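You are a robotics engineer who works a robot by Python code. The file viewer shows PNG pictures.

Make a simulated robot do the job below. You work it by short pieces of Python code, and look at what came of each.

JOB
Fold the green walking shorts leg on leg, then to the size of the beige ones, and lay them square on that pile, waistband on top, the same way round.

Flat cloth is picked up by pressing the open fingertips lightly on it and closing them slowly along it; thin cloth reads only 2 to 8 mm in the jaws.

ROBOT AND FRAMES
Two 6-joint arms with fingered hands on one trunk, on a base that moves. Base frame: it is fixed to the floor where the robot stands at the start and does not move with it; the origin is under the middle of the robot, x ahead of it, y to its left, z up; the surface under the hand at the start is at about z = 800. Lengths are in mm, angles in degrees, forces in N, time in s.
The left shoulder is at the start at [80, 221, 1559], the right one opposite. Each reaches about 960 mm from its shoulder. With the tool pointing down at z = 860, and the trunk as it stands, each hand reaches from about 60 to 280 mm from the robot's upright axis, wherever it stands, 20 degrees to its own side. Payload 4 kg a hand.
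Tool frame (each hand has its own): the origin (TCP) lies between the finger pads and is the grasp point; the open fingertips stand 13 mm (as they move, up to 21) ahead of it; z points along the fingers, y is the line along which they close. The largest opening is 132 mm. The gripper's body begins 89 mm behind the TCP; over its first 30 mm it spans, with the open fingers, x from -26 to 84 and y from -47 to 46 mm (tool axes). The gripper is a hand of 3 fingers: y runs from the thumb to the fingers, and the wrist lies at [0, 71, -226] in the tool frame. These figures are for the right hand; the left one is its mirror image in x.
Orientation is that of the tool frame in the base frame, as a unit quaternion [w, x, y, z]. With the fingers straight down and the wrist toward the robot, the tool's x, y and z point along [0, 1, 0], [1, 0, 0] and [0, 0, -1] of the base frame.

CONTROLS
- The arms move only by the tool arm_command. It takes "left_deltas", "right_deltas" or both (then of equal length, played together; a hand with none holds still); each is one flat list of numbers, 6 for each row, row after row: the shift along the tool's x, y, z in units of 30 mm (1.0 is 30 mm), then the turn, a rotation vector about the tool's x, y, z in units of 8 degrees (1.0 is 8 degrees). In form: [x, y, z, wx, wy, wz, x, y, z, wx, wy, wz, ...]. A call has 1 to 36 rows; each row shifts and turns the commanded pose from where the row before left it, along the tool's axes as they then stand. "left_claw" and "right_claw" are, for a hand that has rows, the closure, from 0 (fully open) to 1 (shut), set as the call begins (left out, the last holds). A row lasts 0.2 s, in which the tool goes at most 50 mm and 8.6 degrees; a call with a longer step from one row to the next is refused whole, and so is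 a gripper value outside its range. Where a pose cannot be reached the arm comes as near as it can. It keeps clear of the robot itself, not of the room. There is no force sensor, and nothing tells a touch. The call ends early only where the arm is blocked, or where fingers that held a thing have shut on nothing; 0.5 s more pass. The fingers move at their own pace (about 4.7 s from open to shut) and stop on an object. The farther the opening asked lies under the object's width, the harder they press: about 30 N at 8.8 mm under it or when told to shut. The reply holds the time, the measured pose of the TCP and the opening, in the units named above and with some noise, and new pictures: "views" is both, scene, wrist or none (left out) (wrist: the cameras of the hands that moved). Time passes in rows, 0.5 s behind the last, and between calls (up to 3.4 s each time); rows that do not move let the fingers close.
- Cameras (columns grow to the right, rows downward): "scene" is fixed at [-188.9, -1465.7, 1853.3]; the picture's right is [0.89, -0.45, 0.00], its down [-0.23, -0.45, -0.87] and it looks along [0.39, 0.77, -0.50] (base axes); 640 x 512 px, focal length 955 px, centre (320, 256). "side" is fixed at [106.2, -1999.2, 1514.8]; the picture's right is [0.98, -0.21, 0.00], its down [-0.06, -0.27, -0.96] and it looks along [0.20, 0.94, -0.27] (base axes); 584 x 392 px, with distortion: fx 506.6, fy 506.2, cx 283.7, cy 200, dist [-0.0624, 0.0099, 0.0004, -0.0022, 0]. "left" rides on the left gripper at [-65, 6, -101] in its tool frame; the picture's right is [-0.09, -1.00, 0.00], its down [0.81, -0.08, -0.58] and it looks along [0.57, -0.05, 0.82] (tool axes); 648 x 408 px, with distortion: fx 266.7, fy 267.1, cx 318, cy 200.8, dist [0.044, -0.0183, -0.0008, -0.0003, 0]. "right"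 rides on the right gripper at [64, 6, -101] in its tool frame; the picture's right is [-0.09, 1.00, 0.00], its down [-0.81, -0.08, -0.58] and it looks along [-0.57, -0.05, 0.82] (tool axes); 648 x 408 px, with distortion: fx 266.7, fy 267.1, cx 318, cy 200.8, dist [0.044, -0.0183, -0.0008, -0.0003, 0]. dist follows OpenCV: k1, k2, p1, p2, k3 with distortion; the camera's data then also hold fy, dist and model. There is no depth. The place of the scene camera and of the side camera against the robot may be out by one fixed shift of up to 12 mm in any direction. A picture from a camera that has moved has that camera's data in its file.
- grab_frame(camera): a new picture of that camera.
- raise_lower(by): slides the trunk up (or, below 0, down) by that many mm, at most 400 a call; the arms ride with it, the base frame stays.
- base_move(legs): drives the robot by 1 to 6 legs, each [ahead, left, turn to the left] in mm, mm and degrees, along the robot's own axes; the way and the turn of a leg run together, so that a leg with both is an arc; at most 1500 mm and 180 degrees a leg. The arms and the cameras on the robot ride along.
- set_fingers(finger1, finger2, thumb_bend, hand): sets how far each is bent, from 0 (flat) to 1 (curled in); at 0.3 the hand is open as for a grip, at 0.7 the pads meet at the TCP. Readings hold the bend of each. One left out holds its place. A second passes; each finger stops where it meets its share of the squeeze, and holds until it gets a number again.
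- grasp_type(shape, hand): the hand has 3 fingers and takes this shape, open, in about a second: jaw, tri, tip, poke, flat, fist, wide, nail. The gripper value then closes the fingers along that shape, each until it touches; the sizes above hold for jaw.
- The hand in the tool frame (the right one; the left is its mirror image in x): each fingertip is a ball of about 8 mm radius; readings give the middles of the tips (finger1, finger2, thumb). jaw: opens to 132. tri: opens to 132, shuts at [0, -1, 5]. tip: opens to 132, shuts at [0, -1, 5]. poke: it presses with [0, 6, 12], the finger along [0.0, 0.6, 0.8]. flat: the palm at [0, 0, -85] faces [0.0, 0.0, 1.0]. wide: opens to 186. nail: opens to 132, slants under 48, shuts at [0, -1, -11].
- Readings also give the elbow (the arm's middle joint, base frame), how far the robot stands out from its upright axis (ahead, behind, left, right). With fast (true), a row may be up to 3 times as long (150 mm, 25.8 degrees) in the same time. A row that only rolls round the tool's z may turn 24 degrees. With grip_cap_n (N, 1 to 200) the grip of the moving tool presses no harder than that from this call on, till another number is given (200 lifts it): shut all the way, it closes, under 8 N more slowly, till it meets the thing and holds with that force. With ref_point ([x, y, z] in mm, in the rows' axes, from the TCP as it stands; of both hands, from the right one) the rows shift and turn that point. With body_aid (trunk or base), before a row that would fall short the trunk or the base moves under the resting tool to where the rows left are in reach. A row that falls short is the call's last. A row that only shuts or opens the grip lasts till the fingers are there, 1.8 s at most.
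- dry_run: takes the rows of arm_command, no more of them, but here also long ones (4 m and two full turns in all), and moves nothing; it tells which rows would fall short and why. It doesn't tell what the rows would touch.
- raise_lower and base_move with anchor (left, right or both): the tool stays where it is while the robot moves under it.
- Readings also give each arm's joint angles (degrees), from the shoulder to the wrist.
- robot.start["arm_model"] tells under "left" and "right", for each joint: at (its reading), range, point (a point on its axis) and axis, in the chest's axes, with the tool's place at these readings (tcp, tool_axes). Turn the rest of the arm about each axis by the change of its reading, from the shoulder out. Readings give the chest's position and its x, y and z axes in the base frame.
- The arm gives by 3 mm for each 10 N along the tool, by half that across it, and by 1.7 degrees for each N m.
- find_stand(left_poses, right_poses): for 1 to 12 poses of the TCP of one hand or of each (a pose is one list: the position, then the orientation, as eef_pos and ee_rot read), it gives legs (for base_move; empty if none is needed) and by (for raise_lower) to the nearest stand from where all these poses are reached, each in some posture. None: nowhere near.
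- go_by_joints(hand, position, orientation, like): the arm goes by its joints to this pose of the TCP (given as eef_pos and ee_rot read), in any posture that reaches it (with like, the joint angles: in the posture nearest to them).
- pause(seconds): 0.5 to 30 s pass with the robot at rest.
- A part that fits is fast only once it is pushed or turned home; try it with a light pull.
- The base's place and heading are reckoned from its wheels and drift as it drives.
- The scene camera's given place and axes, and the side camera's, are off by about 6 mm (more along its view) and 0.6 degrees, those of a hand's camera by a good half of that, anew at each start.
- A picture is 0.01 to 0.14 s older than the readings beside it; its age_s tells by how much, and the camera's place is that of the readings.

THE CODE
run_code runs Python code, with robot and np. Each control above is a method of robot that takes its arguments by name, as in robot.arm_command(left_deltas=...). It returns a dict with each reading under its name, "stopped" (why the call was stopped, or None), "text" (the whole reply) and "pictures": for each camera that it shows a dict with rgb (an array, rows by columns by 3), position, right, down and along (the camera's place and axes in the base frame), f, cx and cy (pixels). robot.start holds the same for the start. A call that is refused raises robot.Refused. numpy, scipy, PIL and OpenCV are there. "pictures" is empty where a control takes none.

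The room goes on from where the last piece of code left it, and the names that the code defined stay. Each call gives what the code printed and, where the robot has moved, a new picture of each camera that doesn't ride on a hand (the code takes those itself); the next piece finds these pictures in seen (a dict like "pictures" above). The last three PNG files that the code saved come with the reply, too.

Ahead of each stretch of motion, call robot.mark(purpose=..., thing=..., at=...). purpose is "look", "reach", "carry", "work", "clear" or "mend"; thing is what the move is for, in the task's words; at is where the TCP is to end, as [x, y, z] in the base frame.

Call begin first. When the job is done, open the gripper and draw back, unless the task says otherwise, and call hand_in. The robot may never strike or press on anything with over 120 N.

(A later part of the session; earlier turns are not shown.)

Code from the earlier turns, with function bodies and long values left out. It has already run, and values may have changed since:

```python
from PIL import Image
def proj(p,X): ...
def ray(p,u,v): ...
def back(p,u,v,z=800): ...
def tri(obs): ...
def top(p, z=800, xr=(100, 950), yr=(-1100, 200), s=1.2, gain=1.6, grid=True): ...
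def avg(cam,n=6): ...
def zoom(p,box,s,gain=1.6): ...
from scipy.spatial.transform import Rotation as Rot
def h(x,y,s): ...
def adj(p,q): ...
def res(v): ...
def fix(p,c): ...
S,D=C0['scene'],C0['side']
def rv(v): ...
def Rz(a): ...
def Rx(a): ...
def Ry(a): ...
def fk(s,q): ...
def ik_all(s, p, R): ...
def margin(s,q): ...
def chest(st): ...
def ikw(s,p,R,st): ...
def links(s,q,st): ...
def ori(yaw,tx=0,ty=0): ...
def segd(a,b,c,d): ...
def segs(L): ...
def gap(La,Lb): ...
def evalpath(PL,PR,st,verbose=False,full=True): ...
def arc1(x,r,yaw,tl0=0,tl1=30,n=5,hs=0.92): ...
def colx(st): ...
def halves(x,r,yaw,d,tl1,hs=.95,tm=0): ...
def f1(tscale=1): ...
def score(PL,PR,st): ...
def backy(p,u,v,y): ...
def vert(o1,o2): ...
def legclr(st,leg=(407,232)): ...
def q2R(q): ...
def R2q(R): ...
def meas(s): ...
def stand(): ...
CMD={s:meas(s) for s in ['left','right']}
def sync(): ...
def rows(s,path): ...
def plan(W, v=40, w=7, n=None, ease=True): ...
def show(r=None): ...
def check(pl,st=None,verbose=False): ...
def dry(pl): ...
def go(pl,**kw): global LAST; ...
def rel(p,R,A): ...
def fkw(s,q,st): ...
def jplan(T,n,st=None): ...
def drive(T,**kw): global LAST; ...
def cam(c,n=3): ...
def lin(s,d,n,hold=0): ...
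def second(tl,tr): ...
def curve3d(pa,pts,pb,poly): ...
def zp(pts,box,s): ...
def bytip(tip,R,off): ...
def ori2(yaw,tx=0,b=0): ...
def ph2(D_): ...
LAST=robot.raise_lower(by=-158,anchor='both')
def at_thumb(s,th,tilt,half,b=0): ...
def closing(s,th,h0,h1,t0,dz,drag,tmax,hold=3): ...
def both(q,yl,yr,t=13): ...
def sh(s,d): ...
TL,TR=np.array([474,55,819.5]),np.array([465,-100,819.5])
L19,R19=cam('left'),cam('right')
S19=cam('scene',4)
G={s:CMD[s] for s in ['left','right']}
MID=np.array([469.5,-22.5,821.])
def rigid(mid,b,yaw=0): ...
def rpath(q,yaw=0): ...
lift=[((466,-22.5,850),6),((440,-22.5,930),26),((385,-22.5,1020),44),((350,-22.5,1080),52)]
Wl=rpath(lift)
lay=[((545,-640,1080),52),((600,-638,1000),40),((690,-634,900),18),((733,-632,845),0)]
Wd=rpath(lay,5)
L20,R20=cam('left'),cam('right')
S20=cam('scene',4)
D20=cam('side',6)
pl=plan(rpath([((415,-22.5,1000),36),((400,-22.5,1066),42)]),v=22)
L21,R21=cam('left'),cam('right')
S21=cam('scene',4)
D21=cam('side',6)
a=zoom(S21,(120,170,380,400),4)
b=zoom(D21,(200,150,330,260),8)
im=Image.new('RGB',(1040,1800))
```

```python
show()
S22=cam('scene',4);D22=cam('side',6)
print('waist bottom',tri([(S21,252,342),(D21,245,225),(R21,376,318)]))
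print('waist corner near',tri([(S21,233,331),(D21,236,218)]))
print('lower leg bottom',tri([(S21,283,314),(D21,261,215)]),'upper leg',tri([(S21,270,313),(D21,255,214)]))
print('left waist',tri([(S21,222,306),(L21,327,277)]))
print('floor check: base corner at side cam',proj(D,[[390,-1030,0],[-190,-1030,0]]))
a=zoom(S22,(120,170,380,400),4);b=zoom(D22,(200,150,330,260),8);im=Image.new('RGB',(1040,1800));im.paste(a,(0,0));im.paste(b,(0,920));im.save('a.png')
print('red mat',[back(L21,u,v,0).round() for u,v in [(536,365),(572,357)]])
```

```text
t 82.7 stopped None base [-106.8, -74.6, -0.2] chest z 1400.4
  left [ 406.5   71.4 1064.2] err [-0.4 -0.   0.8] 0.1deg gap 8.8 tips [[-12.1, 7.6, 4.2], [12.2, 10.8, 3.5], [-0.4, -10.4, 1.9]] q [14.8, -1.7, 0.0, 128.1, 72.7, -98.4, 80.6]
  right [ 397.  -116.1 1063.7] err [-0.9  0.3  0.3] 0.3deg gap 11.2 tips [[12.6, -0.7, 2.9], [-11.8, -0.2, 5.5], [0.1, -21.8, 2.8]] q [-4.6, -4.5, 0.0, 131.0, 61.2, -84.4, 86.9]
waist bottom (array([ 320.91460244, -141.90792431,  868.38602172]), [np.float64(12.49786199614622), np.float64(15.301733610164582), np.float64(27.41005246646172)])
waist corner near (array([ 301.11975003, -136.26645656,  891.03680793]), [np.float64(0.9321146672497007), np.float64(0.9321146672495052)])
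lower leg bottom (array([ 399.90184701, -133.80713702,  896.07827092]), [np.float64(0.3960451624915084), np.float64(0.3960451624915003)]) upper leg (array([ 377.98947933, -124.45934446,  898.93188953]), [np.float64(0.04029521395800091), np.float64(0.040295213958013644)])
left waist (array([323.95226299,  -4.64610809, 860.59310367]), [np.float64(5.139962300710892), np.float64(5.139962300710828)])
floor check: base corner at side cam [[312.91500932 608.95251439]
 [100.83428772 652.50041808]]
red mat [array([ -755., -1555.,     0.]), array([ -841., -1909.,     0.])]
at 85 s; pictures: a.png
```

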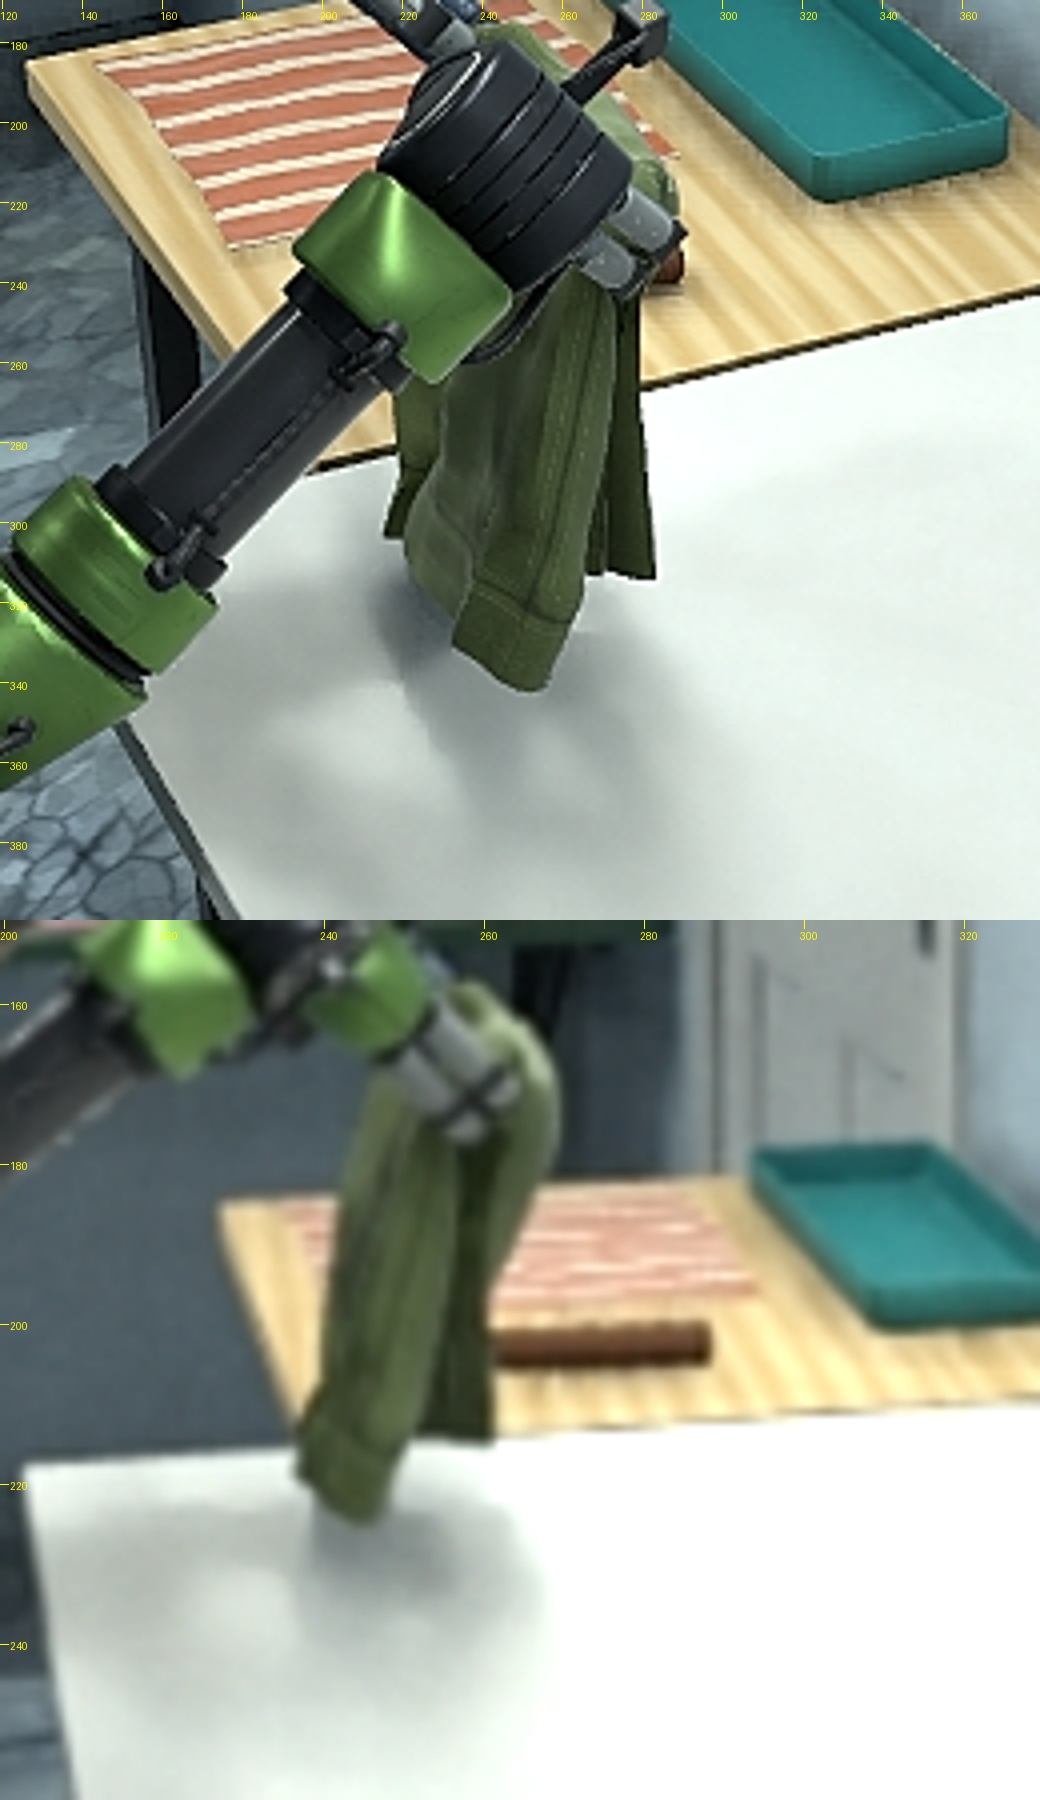

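```python
drive((-21,-740,4.8))
L23,R23=cam('left'),cam('right');S23=cam('scene',4);D23=cam('side',6)
zoom(L23,(0,0,648,408),2,2).save('l.png');zoom(R23,(0,0,648,408),2,2).save('r.png');zoom(D23,(220,150,460,340),6).save('a.png')
```

```text
leg [  59.  -668.5    5. ]
t 89.1 stopped None base [-21.0, -742.1, 4.7] chest z 1400.4
  left [ 483.1 -553.8 1063.9] err [0. 0. 0.] 0.0deg gap 8.8 tips [[-12.1, 7.6, 4.2], [12.2, 10.8, 3.5], [-0.4, -10.4, 1.9]] q [14.8, -1.7, 0.0, 128.1, 72.7, -98.4, 80.6]
  right [ 489.3 -741.6 1063.4] err [0. 0. 0.] 0.0deg gap 11.2 tips [[12.6, -0.7, 2.9], [-11.8, -0.2, 5.5], [0.1, -21.8, 2.8]] q [-4.6, -4.7, 0.0, 131.1, 61.1, -84.2, 86.5]
at 90 s; pictures: scene, side, l.png, r.png, a.png
```

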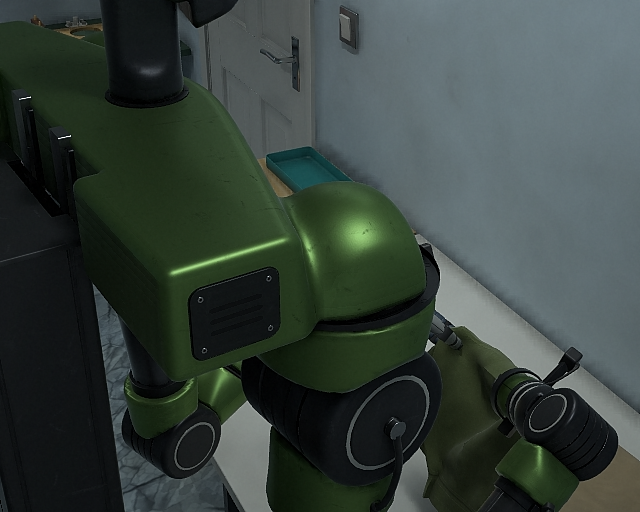

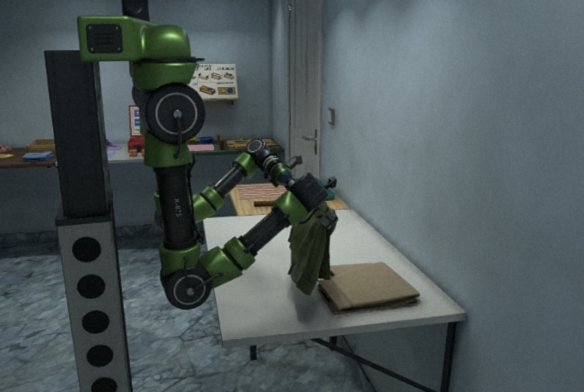

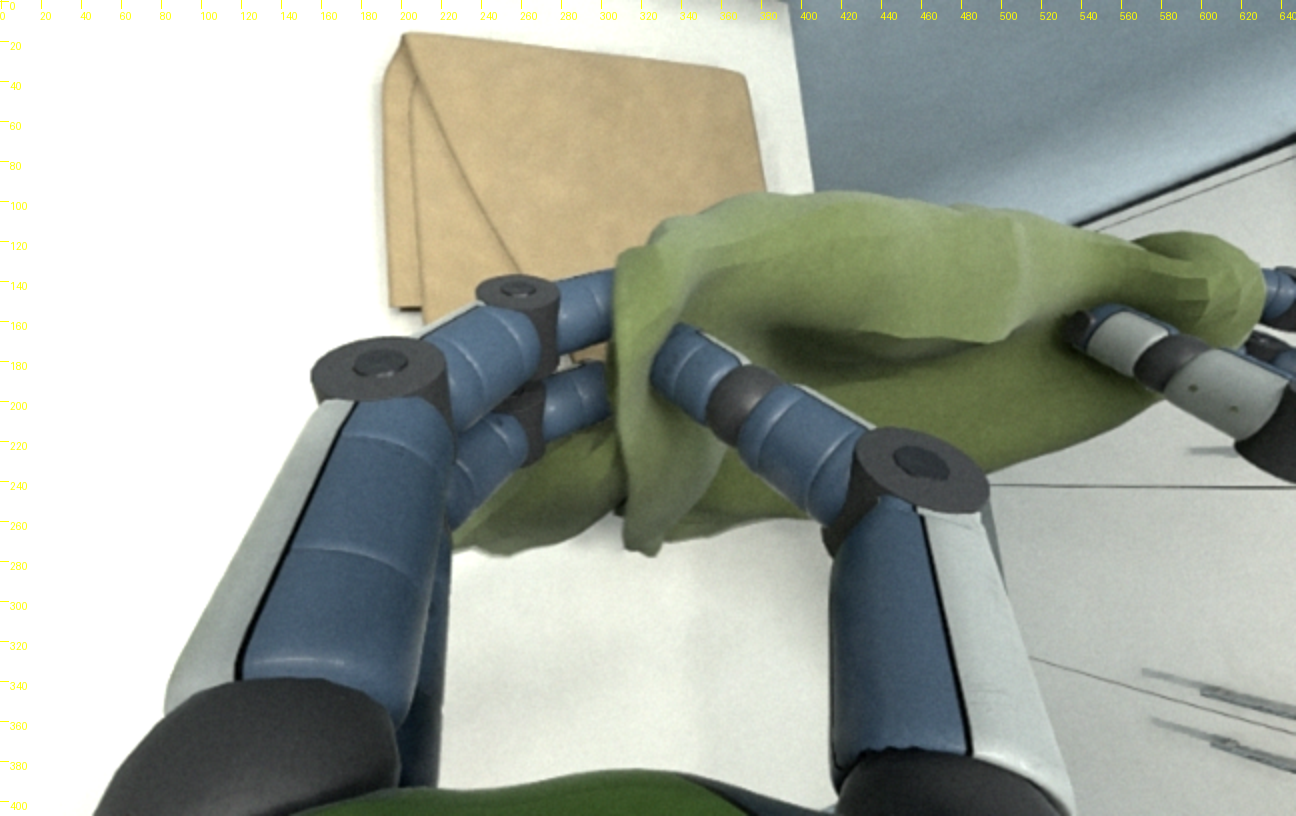

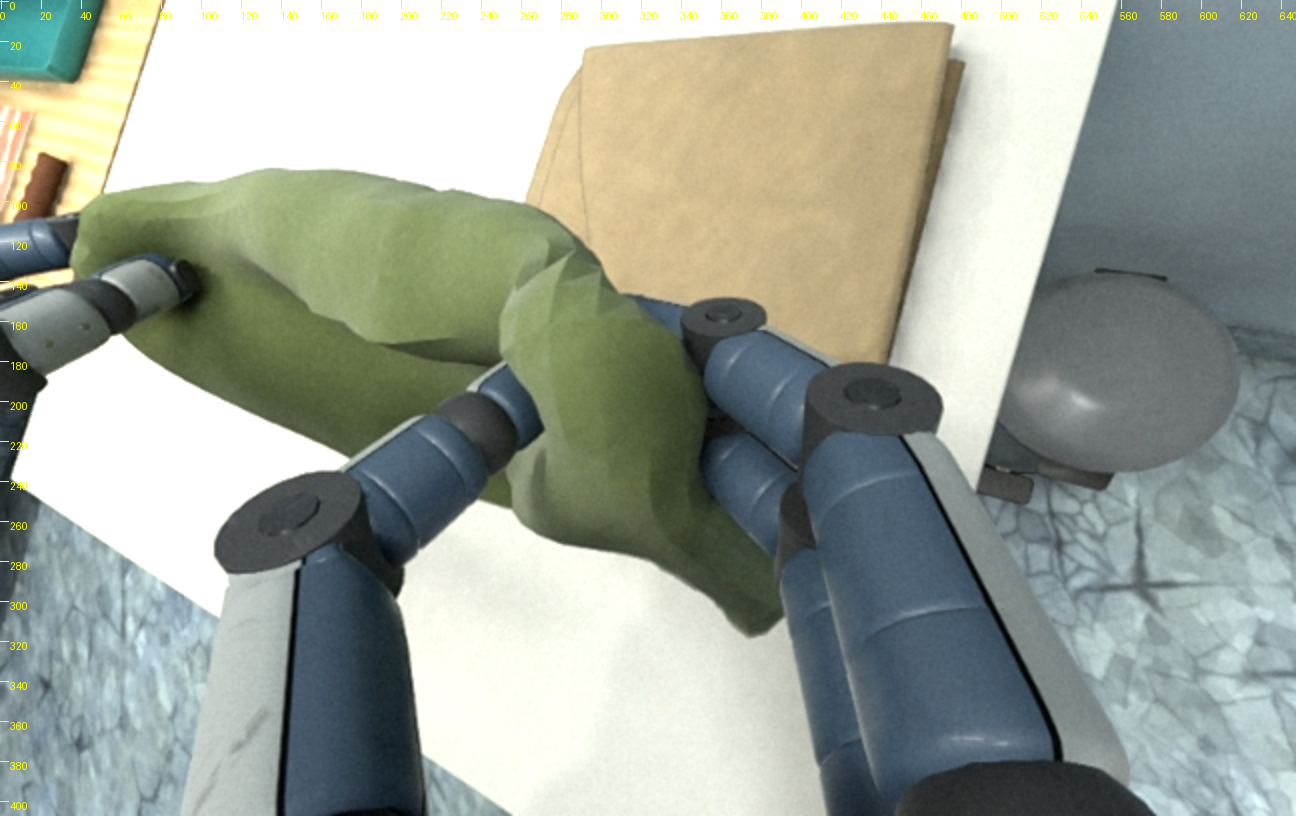

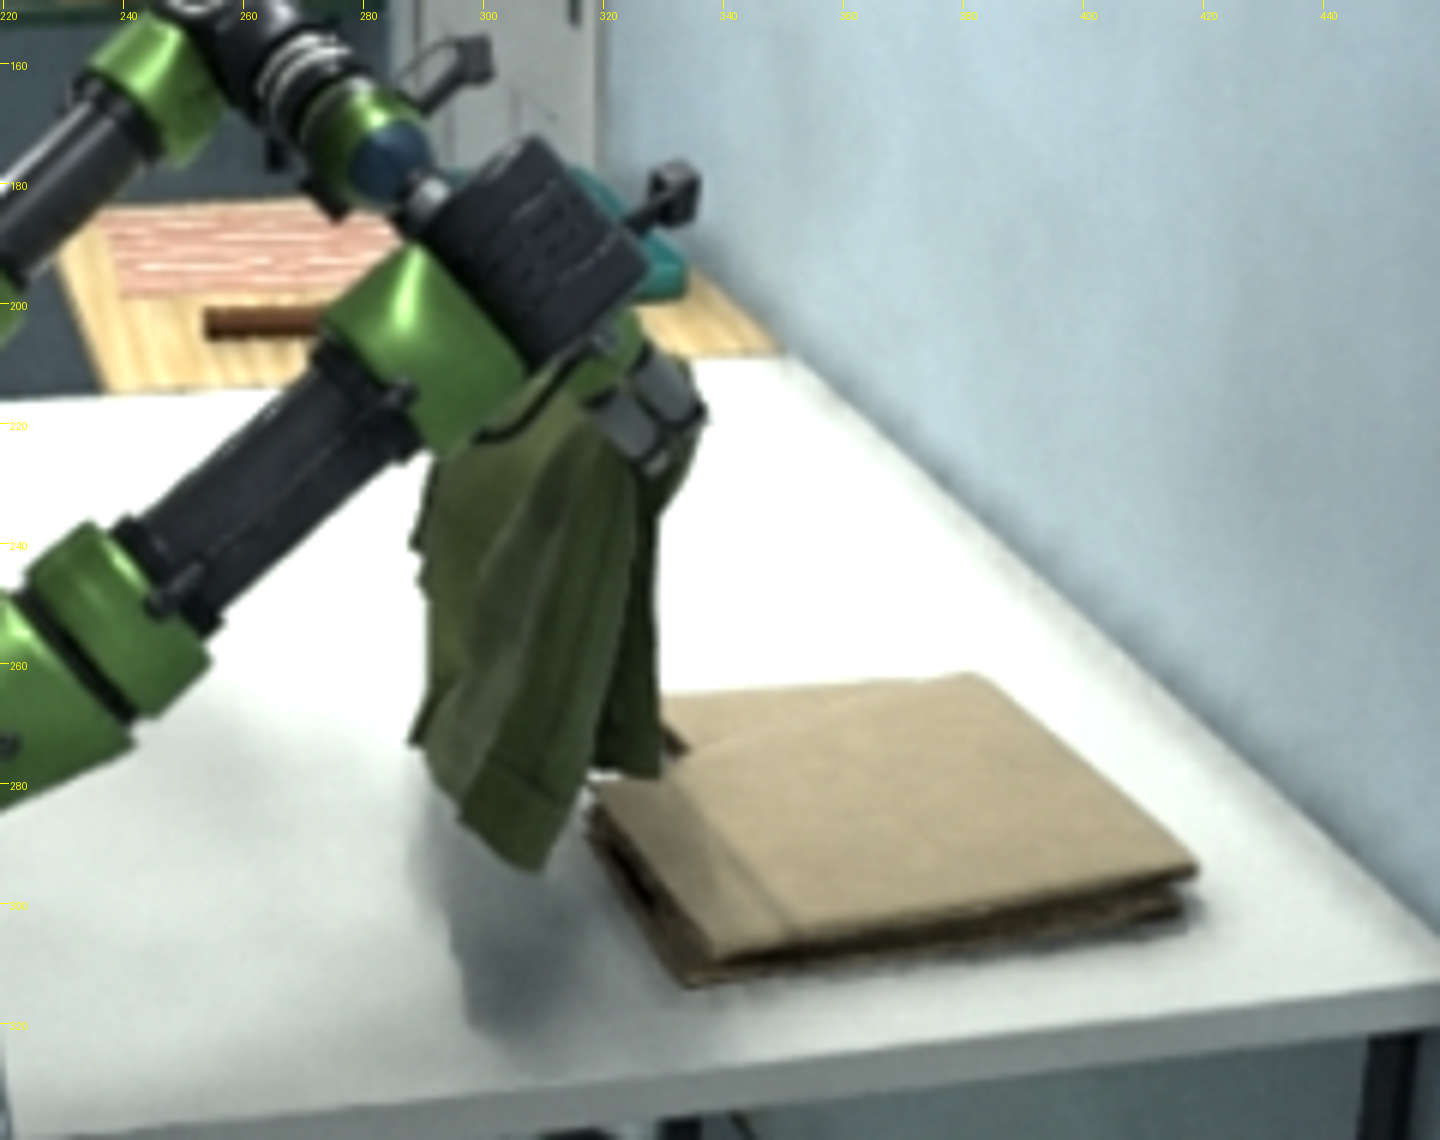

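```python
print('fold left',tri([(L23,202,16.5),(R23,291.5,24.5)]),back(L23,202,16.5,823).round(1),back(R23,291.5,24.5,823).round(1))
print('fold right',tri([(L23,372,37),(R23,476,12)]),back(L23,372,37,824).round(1),back(R23,476,12,824).round(1))
print('lower right',back(R23,481,31,810).round(1),'right edge',[back(R23,u,v,823).round() for u,v in [(462,75),(445,170)]])
print('hem corners',back(L23,195,153,818).round(),back(L23,212,161,821).round())
print('table far right',back(L23,393,3,800).round(),'table edge',back(R23,556,5,800).round(),back(R23,490,240,800).round())
print('bin pedal',back(R23,514,250,30).round(),back(R23,550,243,30).round(),'lid',back(R23,560,235,400).round())
top(L23,z=823,xr=(400,900),yr=(-900,-400),s=2,gain=1.5).save('l.png');top(R23,z=823,xr=(400,900),yr=(-900,-400),s=2,gain=1.5).save('r.png')
```

```text
fold left (array([ 750.92683884, -524.04955793,  830.17378991]), [np.float64(1.649002995516124), np.float64(1.6490029955158123)]) [ 754.7 -524.4  823. ] [ 758.7 -517.6  823. ]
fold right (array([ 761.03067689, -780.67141438,  833.6244522 ]), [np.float64(1.5884568476054814), np.float64(1.588456847605591)]) [ 767.2 -787.5  824. ] [ 771.  -780.3  824. ]
lower right [ 757.1 -791.6  810. ] right edge [array([ 691., -785.,  823.]), array([ 572., -795.,  823.])]
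hem corners [ 575. -500.  818.] [ 564. -518.  821.]
table far right [ 864. -866.  800.] table edge [ 797. -864.  800.] [ 505. -862.  800.]
bin pedal [  539. -1081.    30.] [  593. -1171.    30.] lid [  580. -1062.   400.]
at 90 s; pictures: l.png, r.png
```

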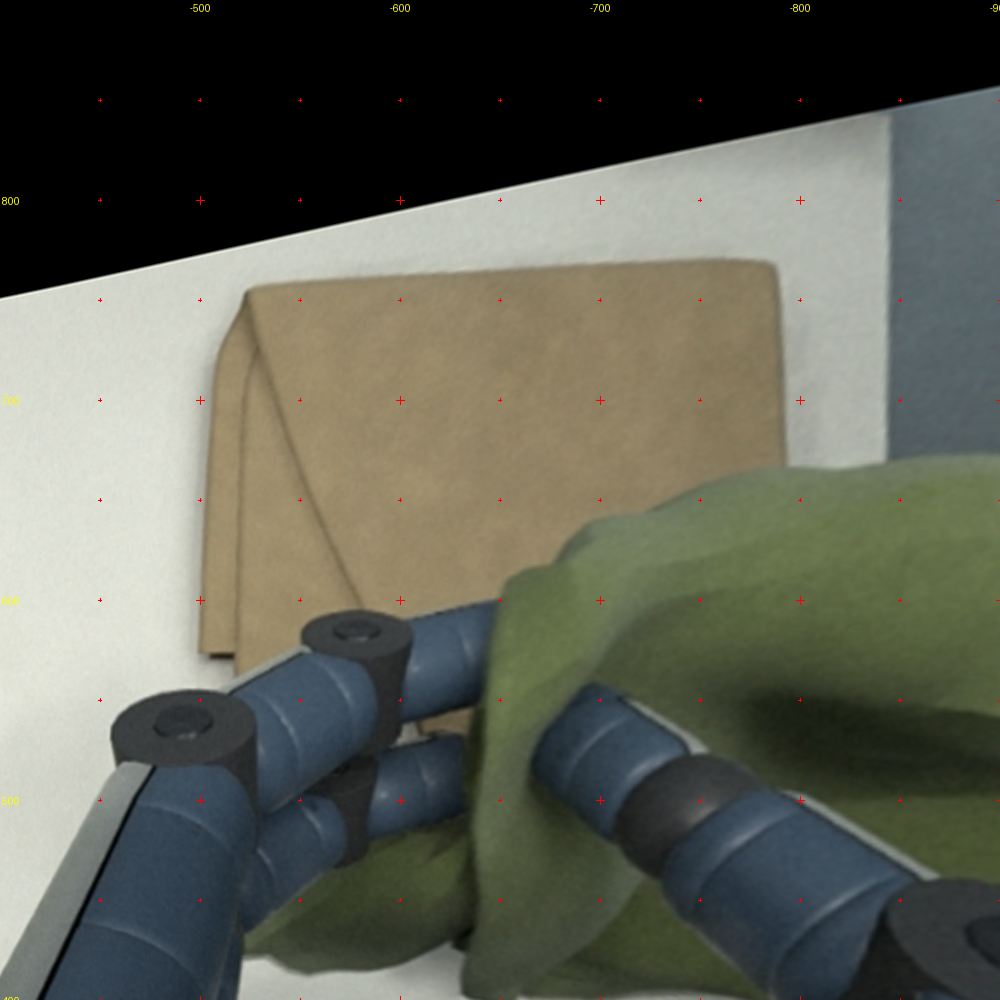

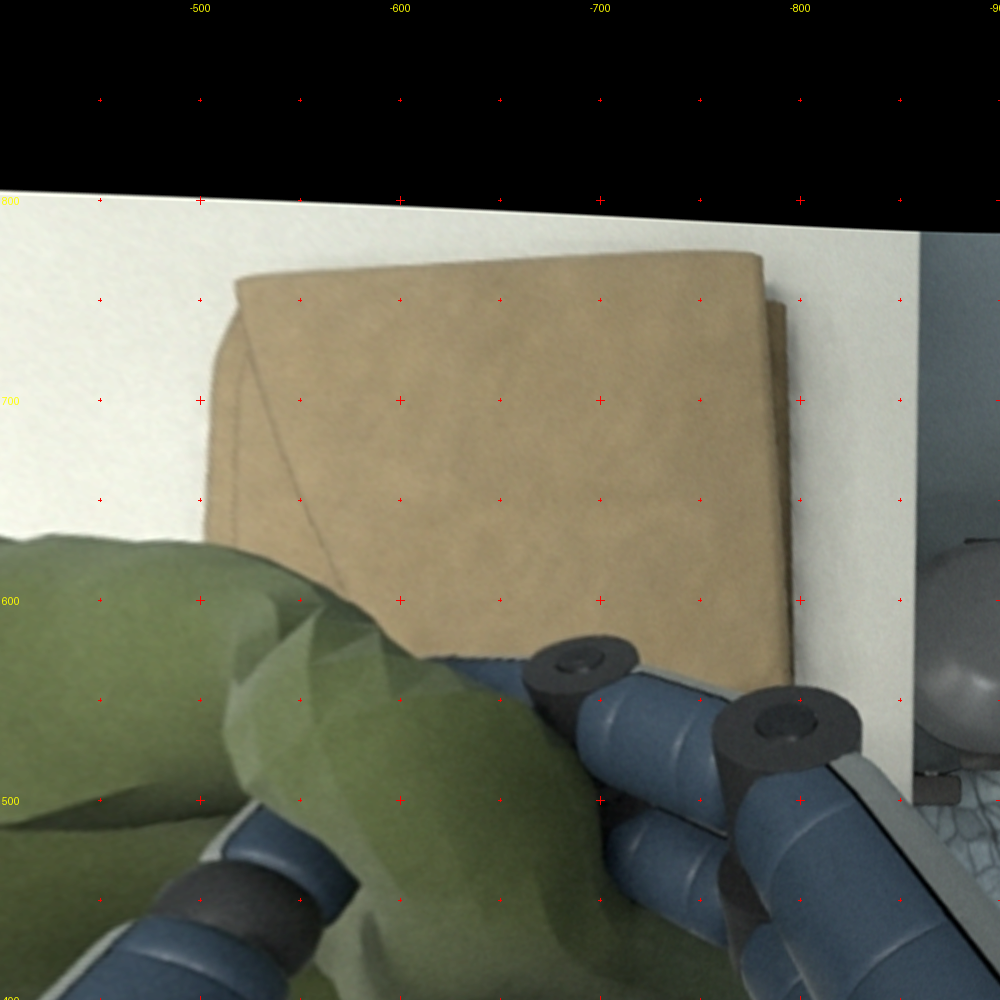

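```python
YAW=5.0
def axis(x,z): return (x,-652-(733-x)*0.045,z)
print(rigid((486.2,-647.7,1066),42,YAW)[0][0],CMD['left'][0],np.degrees(Rot.from_matrix(rigid((486,-648,1066),42,YAW)[0][1]@CMD['left'][1].T).magnitude()))
pl=plan(rpath([(axis(498,1036),38),(axis(524,1001),33),(axis(560,980),29)],YAW),v=14);check(pl);go(pl)
L24,R24=cam('left'),cam('right');D24=cam('side',6)
zoom(L24,(0,0,648,408),2,2).save('l.png');zoom(R24,(0,0,648,408),2,2).save('r.png');zoom(D24,(240,180,460,340),6).save('a.png')
```

```text
[ 484.85730268 -553.54214173 1063.36916984] [ 483.1 -553.8 1063.9] 0.2910688795692531
rows 11 margin,gap,wall,elbow [ 18. 138. 268. 162.]
t 93.2 stopped None base [-20.9, -742.4, 4.7] chest z 1400.4
  left [ 557.9 -567.1  977.2] err [-0.1 -1.4  0.3] 0.4deg gap 8.8 tips [[-12.1, 7.6, 4.2], [12.2, 10.8, 3.5], [-0.4, -10.4, 1.9]] q [8.8, 8.6, 0.0, 104.3, 67.3, -94.5, 80.9]
  right [ 565.3 -755.5  976.4] err [-0.1 -1.9 -0.5] 0.3deg gap 11.2 tips [[12.6, -0.7, 2.9], [-11.8, -0.2, 5.5], [0.1, -21.8, 2.8]] q [-0.7, 6.8, 0.0, 106.4, 64.0, -86.7, 84.8]
at 94 s; pictures: scene, side, l.png, r.png, a.png
```

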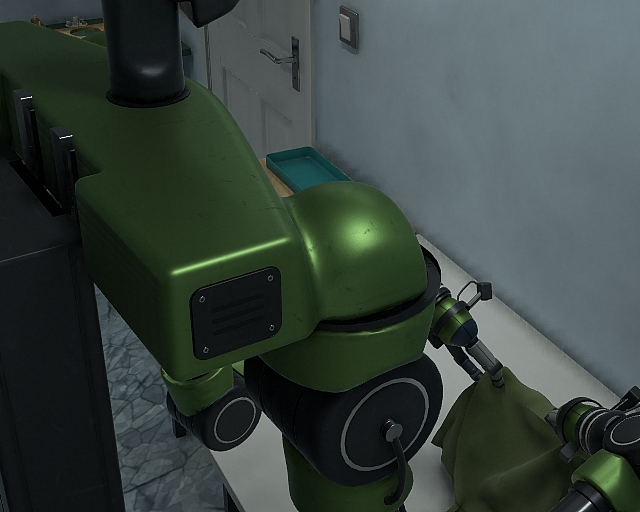

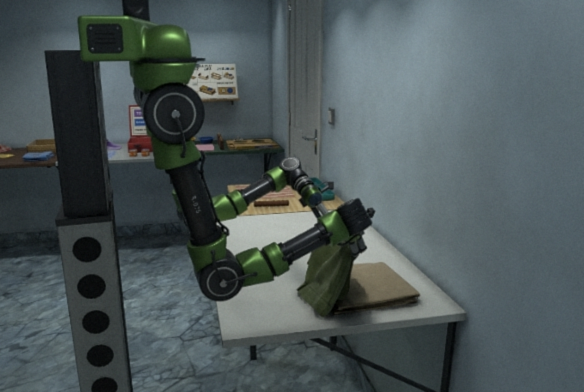

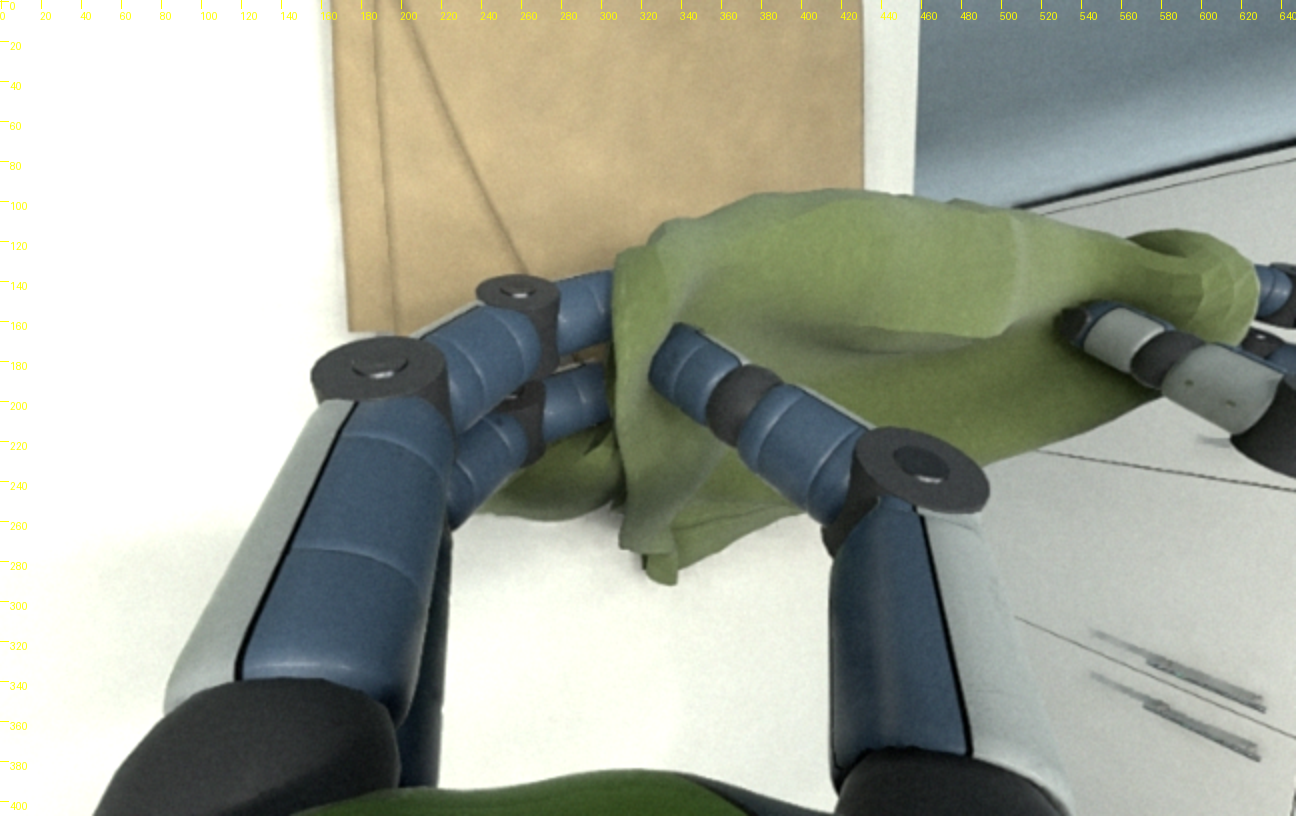

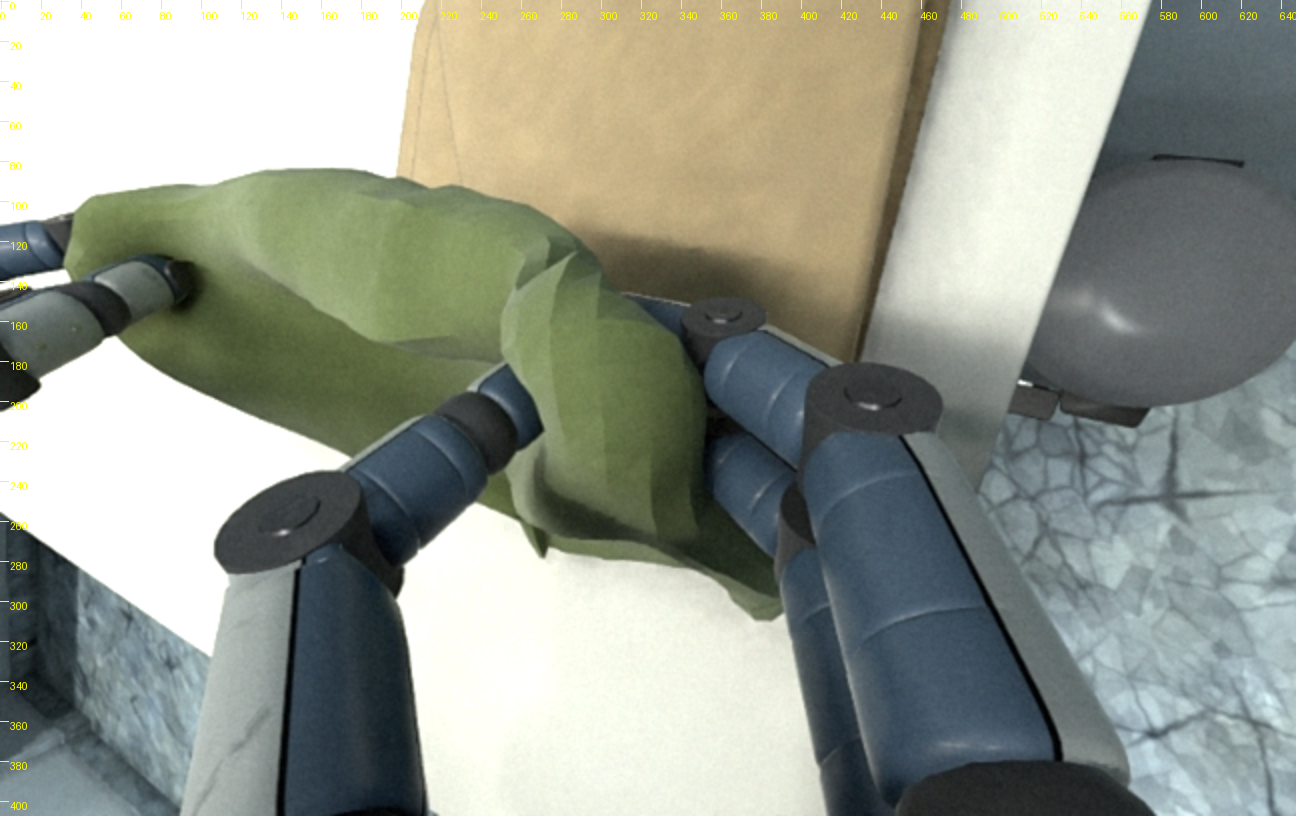

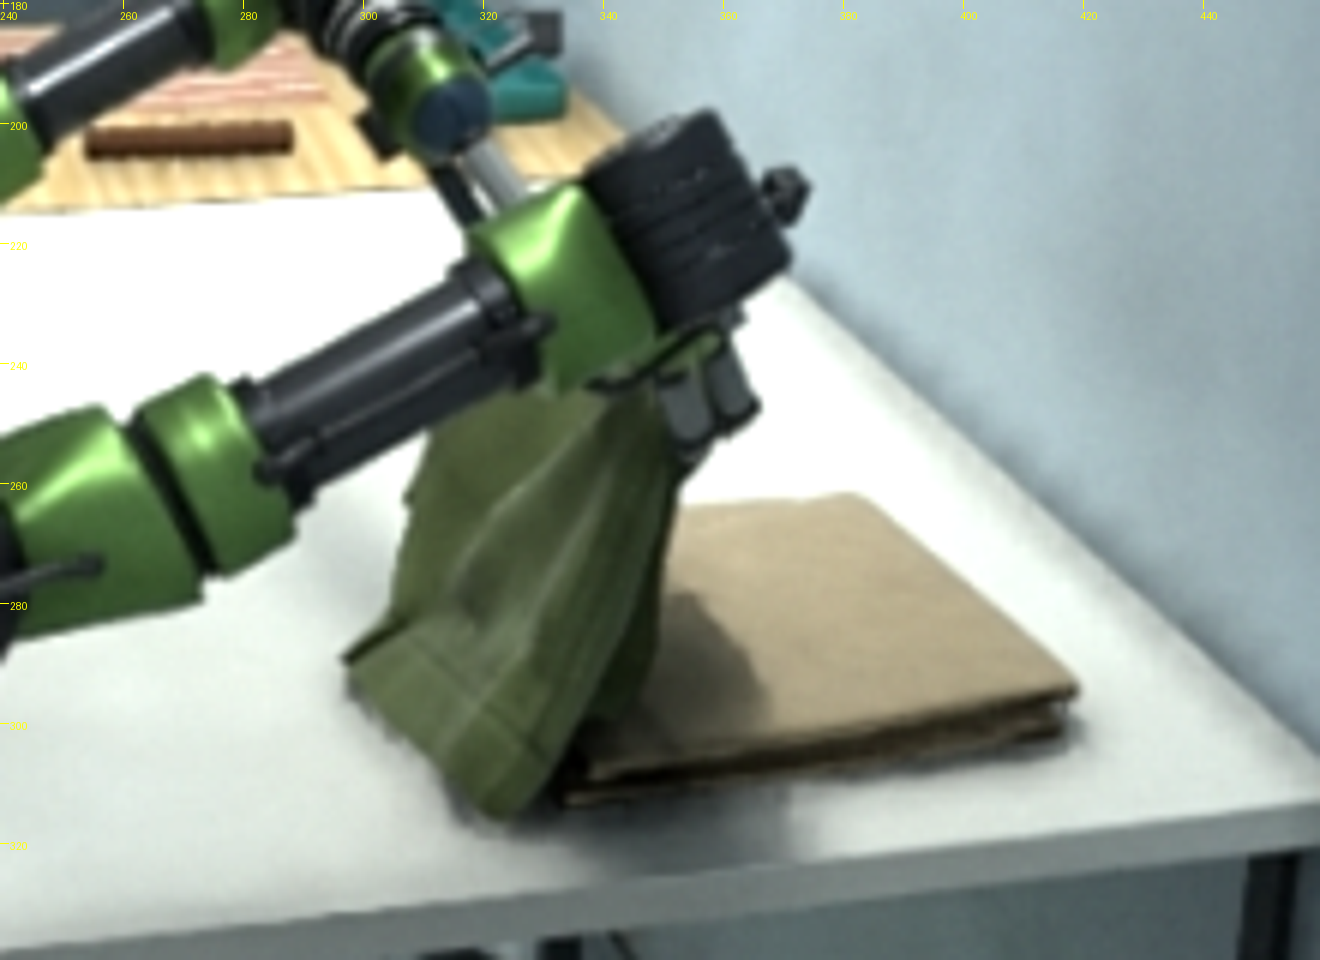

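```python
keep={s:CMD[s] for s in CMD}
drive((69,-736,4.7),anchor='both')
print([ (meas(s)[0]-keep[s][0]).round(1) for s in keep])
pl=plan(rpath([(axis(612,962),25),(axis(668,922),17),(axis(706,880),9),(axis(722,858),5)],YAW),v=15);check(pl)
r=robot.dry_run(**{s+'_deltas':rows(s,pl[s]) for s in pl});print(r['text'][:200])
if 'every row is in reach' in r['text'] and not LAST['stopped']:
    go(pl)
L25,R25=cam('left'),cam('right');D25=cam('side',6)
zoom(L25,(0,0,648,408),2,2).save('l.png');zoom(R25,(0,0,648,408),2,2).save('r.png');zoom(D25,(260,200,470,340),6).save('a.png')
```

```text
leg [90.1 -1.   0. ]
t 96.8 stopped None base [73.3, -739.6, 4.7] chest z 1400.4
  left [ 559.7 -567.9  977. ] err [0. 0. 0.] 0.0deg gap 8.8 tips [[-12.1, 7.6, 4.2], [12.2, 10.8, 3.5], [-0.4, -10.4, 1.9]] q [11.2, -4.3, 0.0, 119.1, 68.4, -97.3, 81.8]
  right [ 566.7 -755.8  976.9] err [0. 0. 0.] 0.0deg gap 11.2 tips [[12.6, -0.7, 2.9], [-11.8, -0.2, 5.5], [0.1, -21.8, 2.8]] q [-1.1, -6.5, 0.0, 121.2, 63.8, -87.1, 86.4]
[array([ 1.7, -2.2,  0.1]), array([ 1.3, -2.2, -0. ])]
rows 16 margin,gap,wall,elbow [ 18. 138.  64. 162.]
every row is in reach
left fingertips at the last pose, as now bent (base frame): [[731.0, -552.0, 848.0], [707.0, -551.0, 845.0], [720.0, -569.0, 857.0]]
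right fingertips at the last pose, as now ben
t 100.7 stopped None base [73.2, -739.6, 4.7] chest z 1400.6
  left [ 718.  -558.8  854.7] err [-0.6 -0.3  0.2] 0.2deg gap 8.8 tips [[-12.1, 7.6, 4.2], [12.2, 10.8, 3.5], [-0.4, -10.4, 1.9]] q [6.4, 30.3, 0.0, 55.5, 64.0, -91.2, 78.9]
  right [ 726.1 -746.6  855.2] err [ 0.1 -0.2  0.7] 0.3deg gap 11.6 tips [[12.6, -0.7, 2.9], [-11.8, -0.2, 5.5], [-0.7, -22.2, 2.3]] q [-0.3, 28.6, 0.0, 58.5, 64.1, -86.6, 82.6]
at 102 s; pictures: scene, side, l.png, r.png, a.png
```

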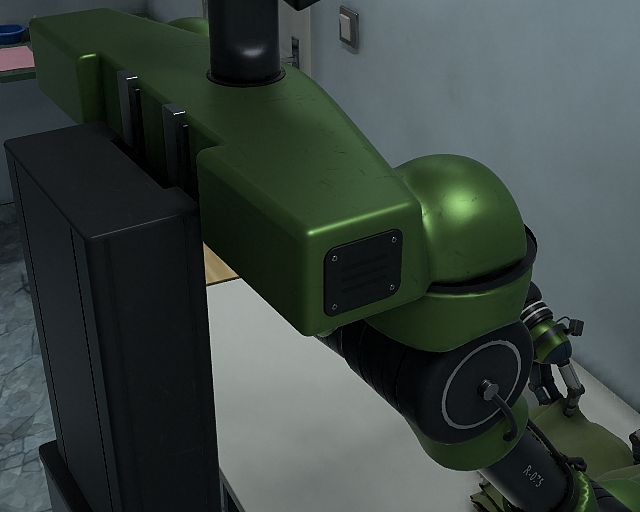

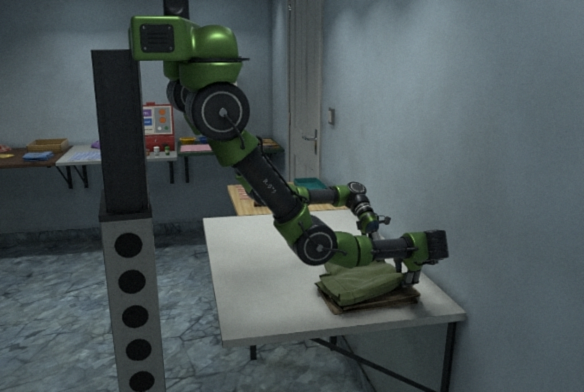

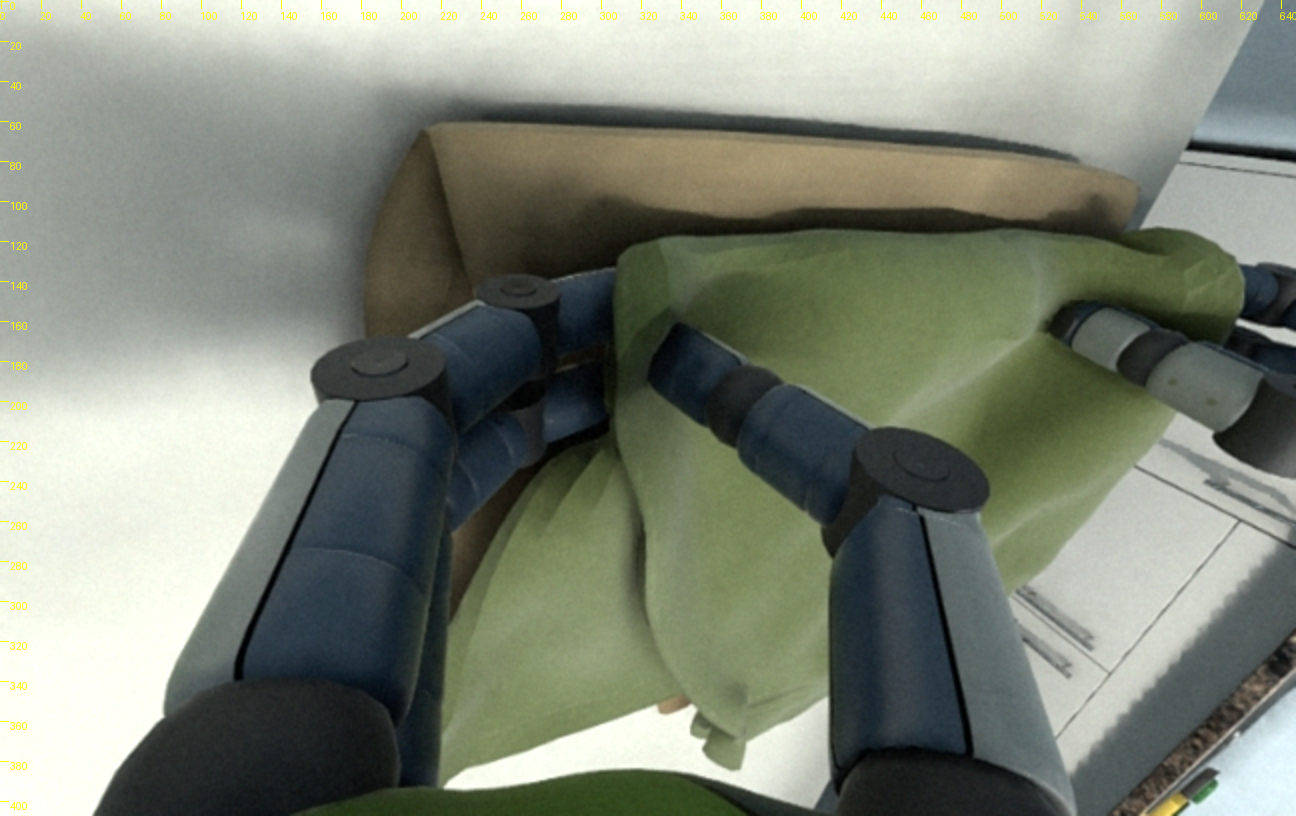

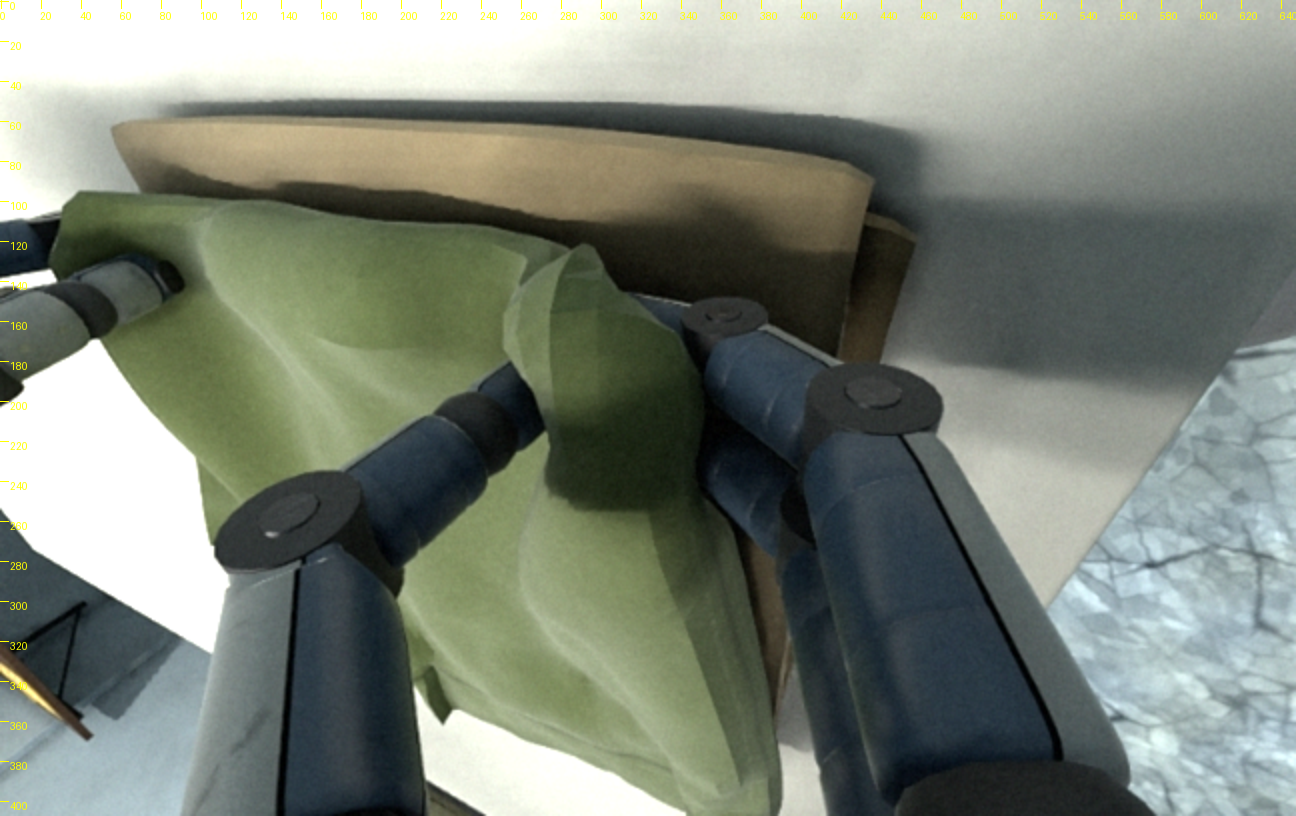

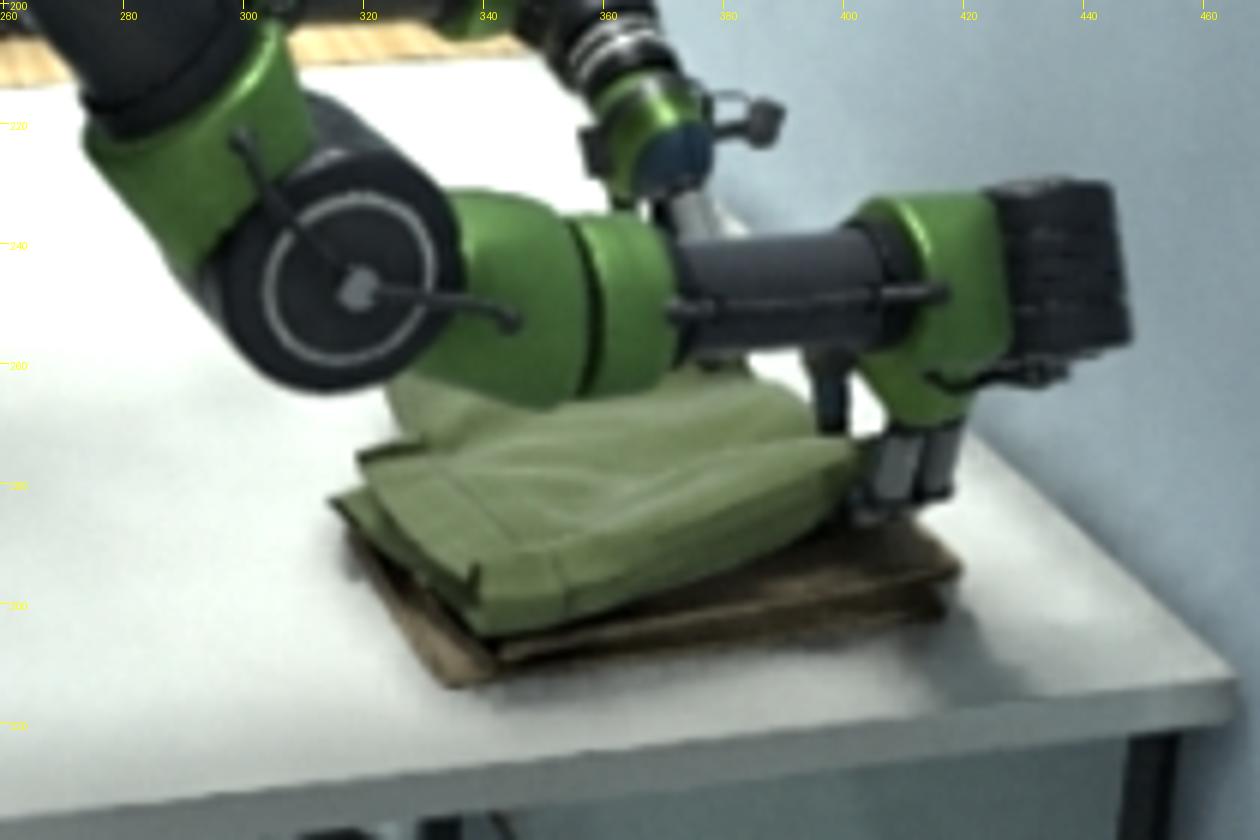

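```python
print('pile fold L',back(L25,214,63,822).round(1),tri([(L25,214,63),(R25,56,64)])[0].round(1))
print('pile fold R',back(R25,436,90,822).round(1),tri([(L25,569,93),(R25,436,90)])[0].round(1),'lower',back(R25,458,118,808).round(1))
print('pile fold mid',back(L25,380,67,822).round(1),back(R25,250,62,822).round(1))
print('green fold',[back(L25,u,v,845).round(1) for u,v in [(330,119),(420,115),(500,116)]],[back(R25,u,v,845).round(1) for u,v in [(130,101),(200,112),(260,116)]])
print('green waist left',tri([(L25,368,384),(R25,222,361)]))
print('side: green waist R',backy(D25,339,305,-775).round(),'top beige R',backy(D25,342,309,-788).round(),'low beige',backy(D25,334,314,-790).round())
top(L25,z=830,xr=(440,840),yr=(-860,-440),s=2.4,gain=1.7).save('l.png');top(R25,z=830,xr=(440,840),yr=(-860,-440),s=2.4,gain=1.7).save('r.png')
zoom(cam('scene',6),(440,370,640,512),6,2).save('a.png')
```

```text
pile fold L [ 761.3 -520.4  822. ] [ 760.6 -520.4  822.9]
pile fold R [ 768.6 -785.4  822. ] [ 768.9 -785.4  823.7] lower [ 755.4 -797.3  808. ]
pile fold mid [ 768.8 -601.4  822. ] [ 773.2 -693.8  822. ]
green fold [array([ 746.9, -564.3,  845. ]), array([ 750.6, -615.4,  845. ]), array([ 752.3, -678.6,  845. ])] [array([ 750.1, -624.6,  845. ]), array([ 751. , -676.5,  845. ]), array([ 754.1, -713.3,  845. ])]
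green waist left (array([ 498.29707594, -646.02148678,  853.1556311 ]), [np.float64(0.17615416275030568), np.float64(0.17615416275055817)])
side: green waist R [ 516. -775.  827.] top beige R [ 521. -788.  821.] low beige [ 497. -790.  809.]
at 103 s; pictures: l.png, r.png, a.png
```

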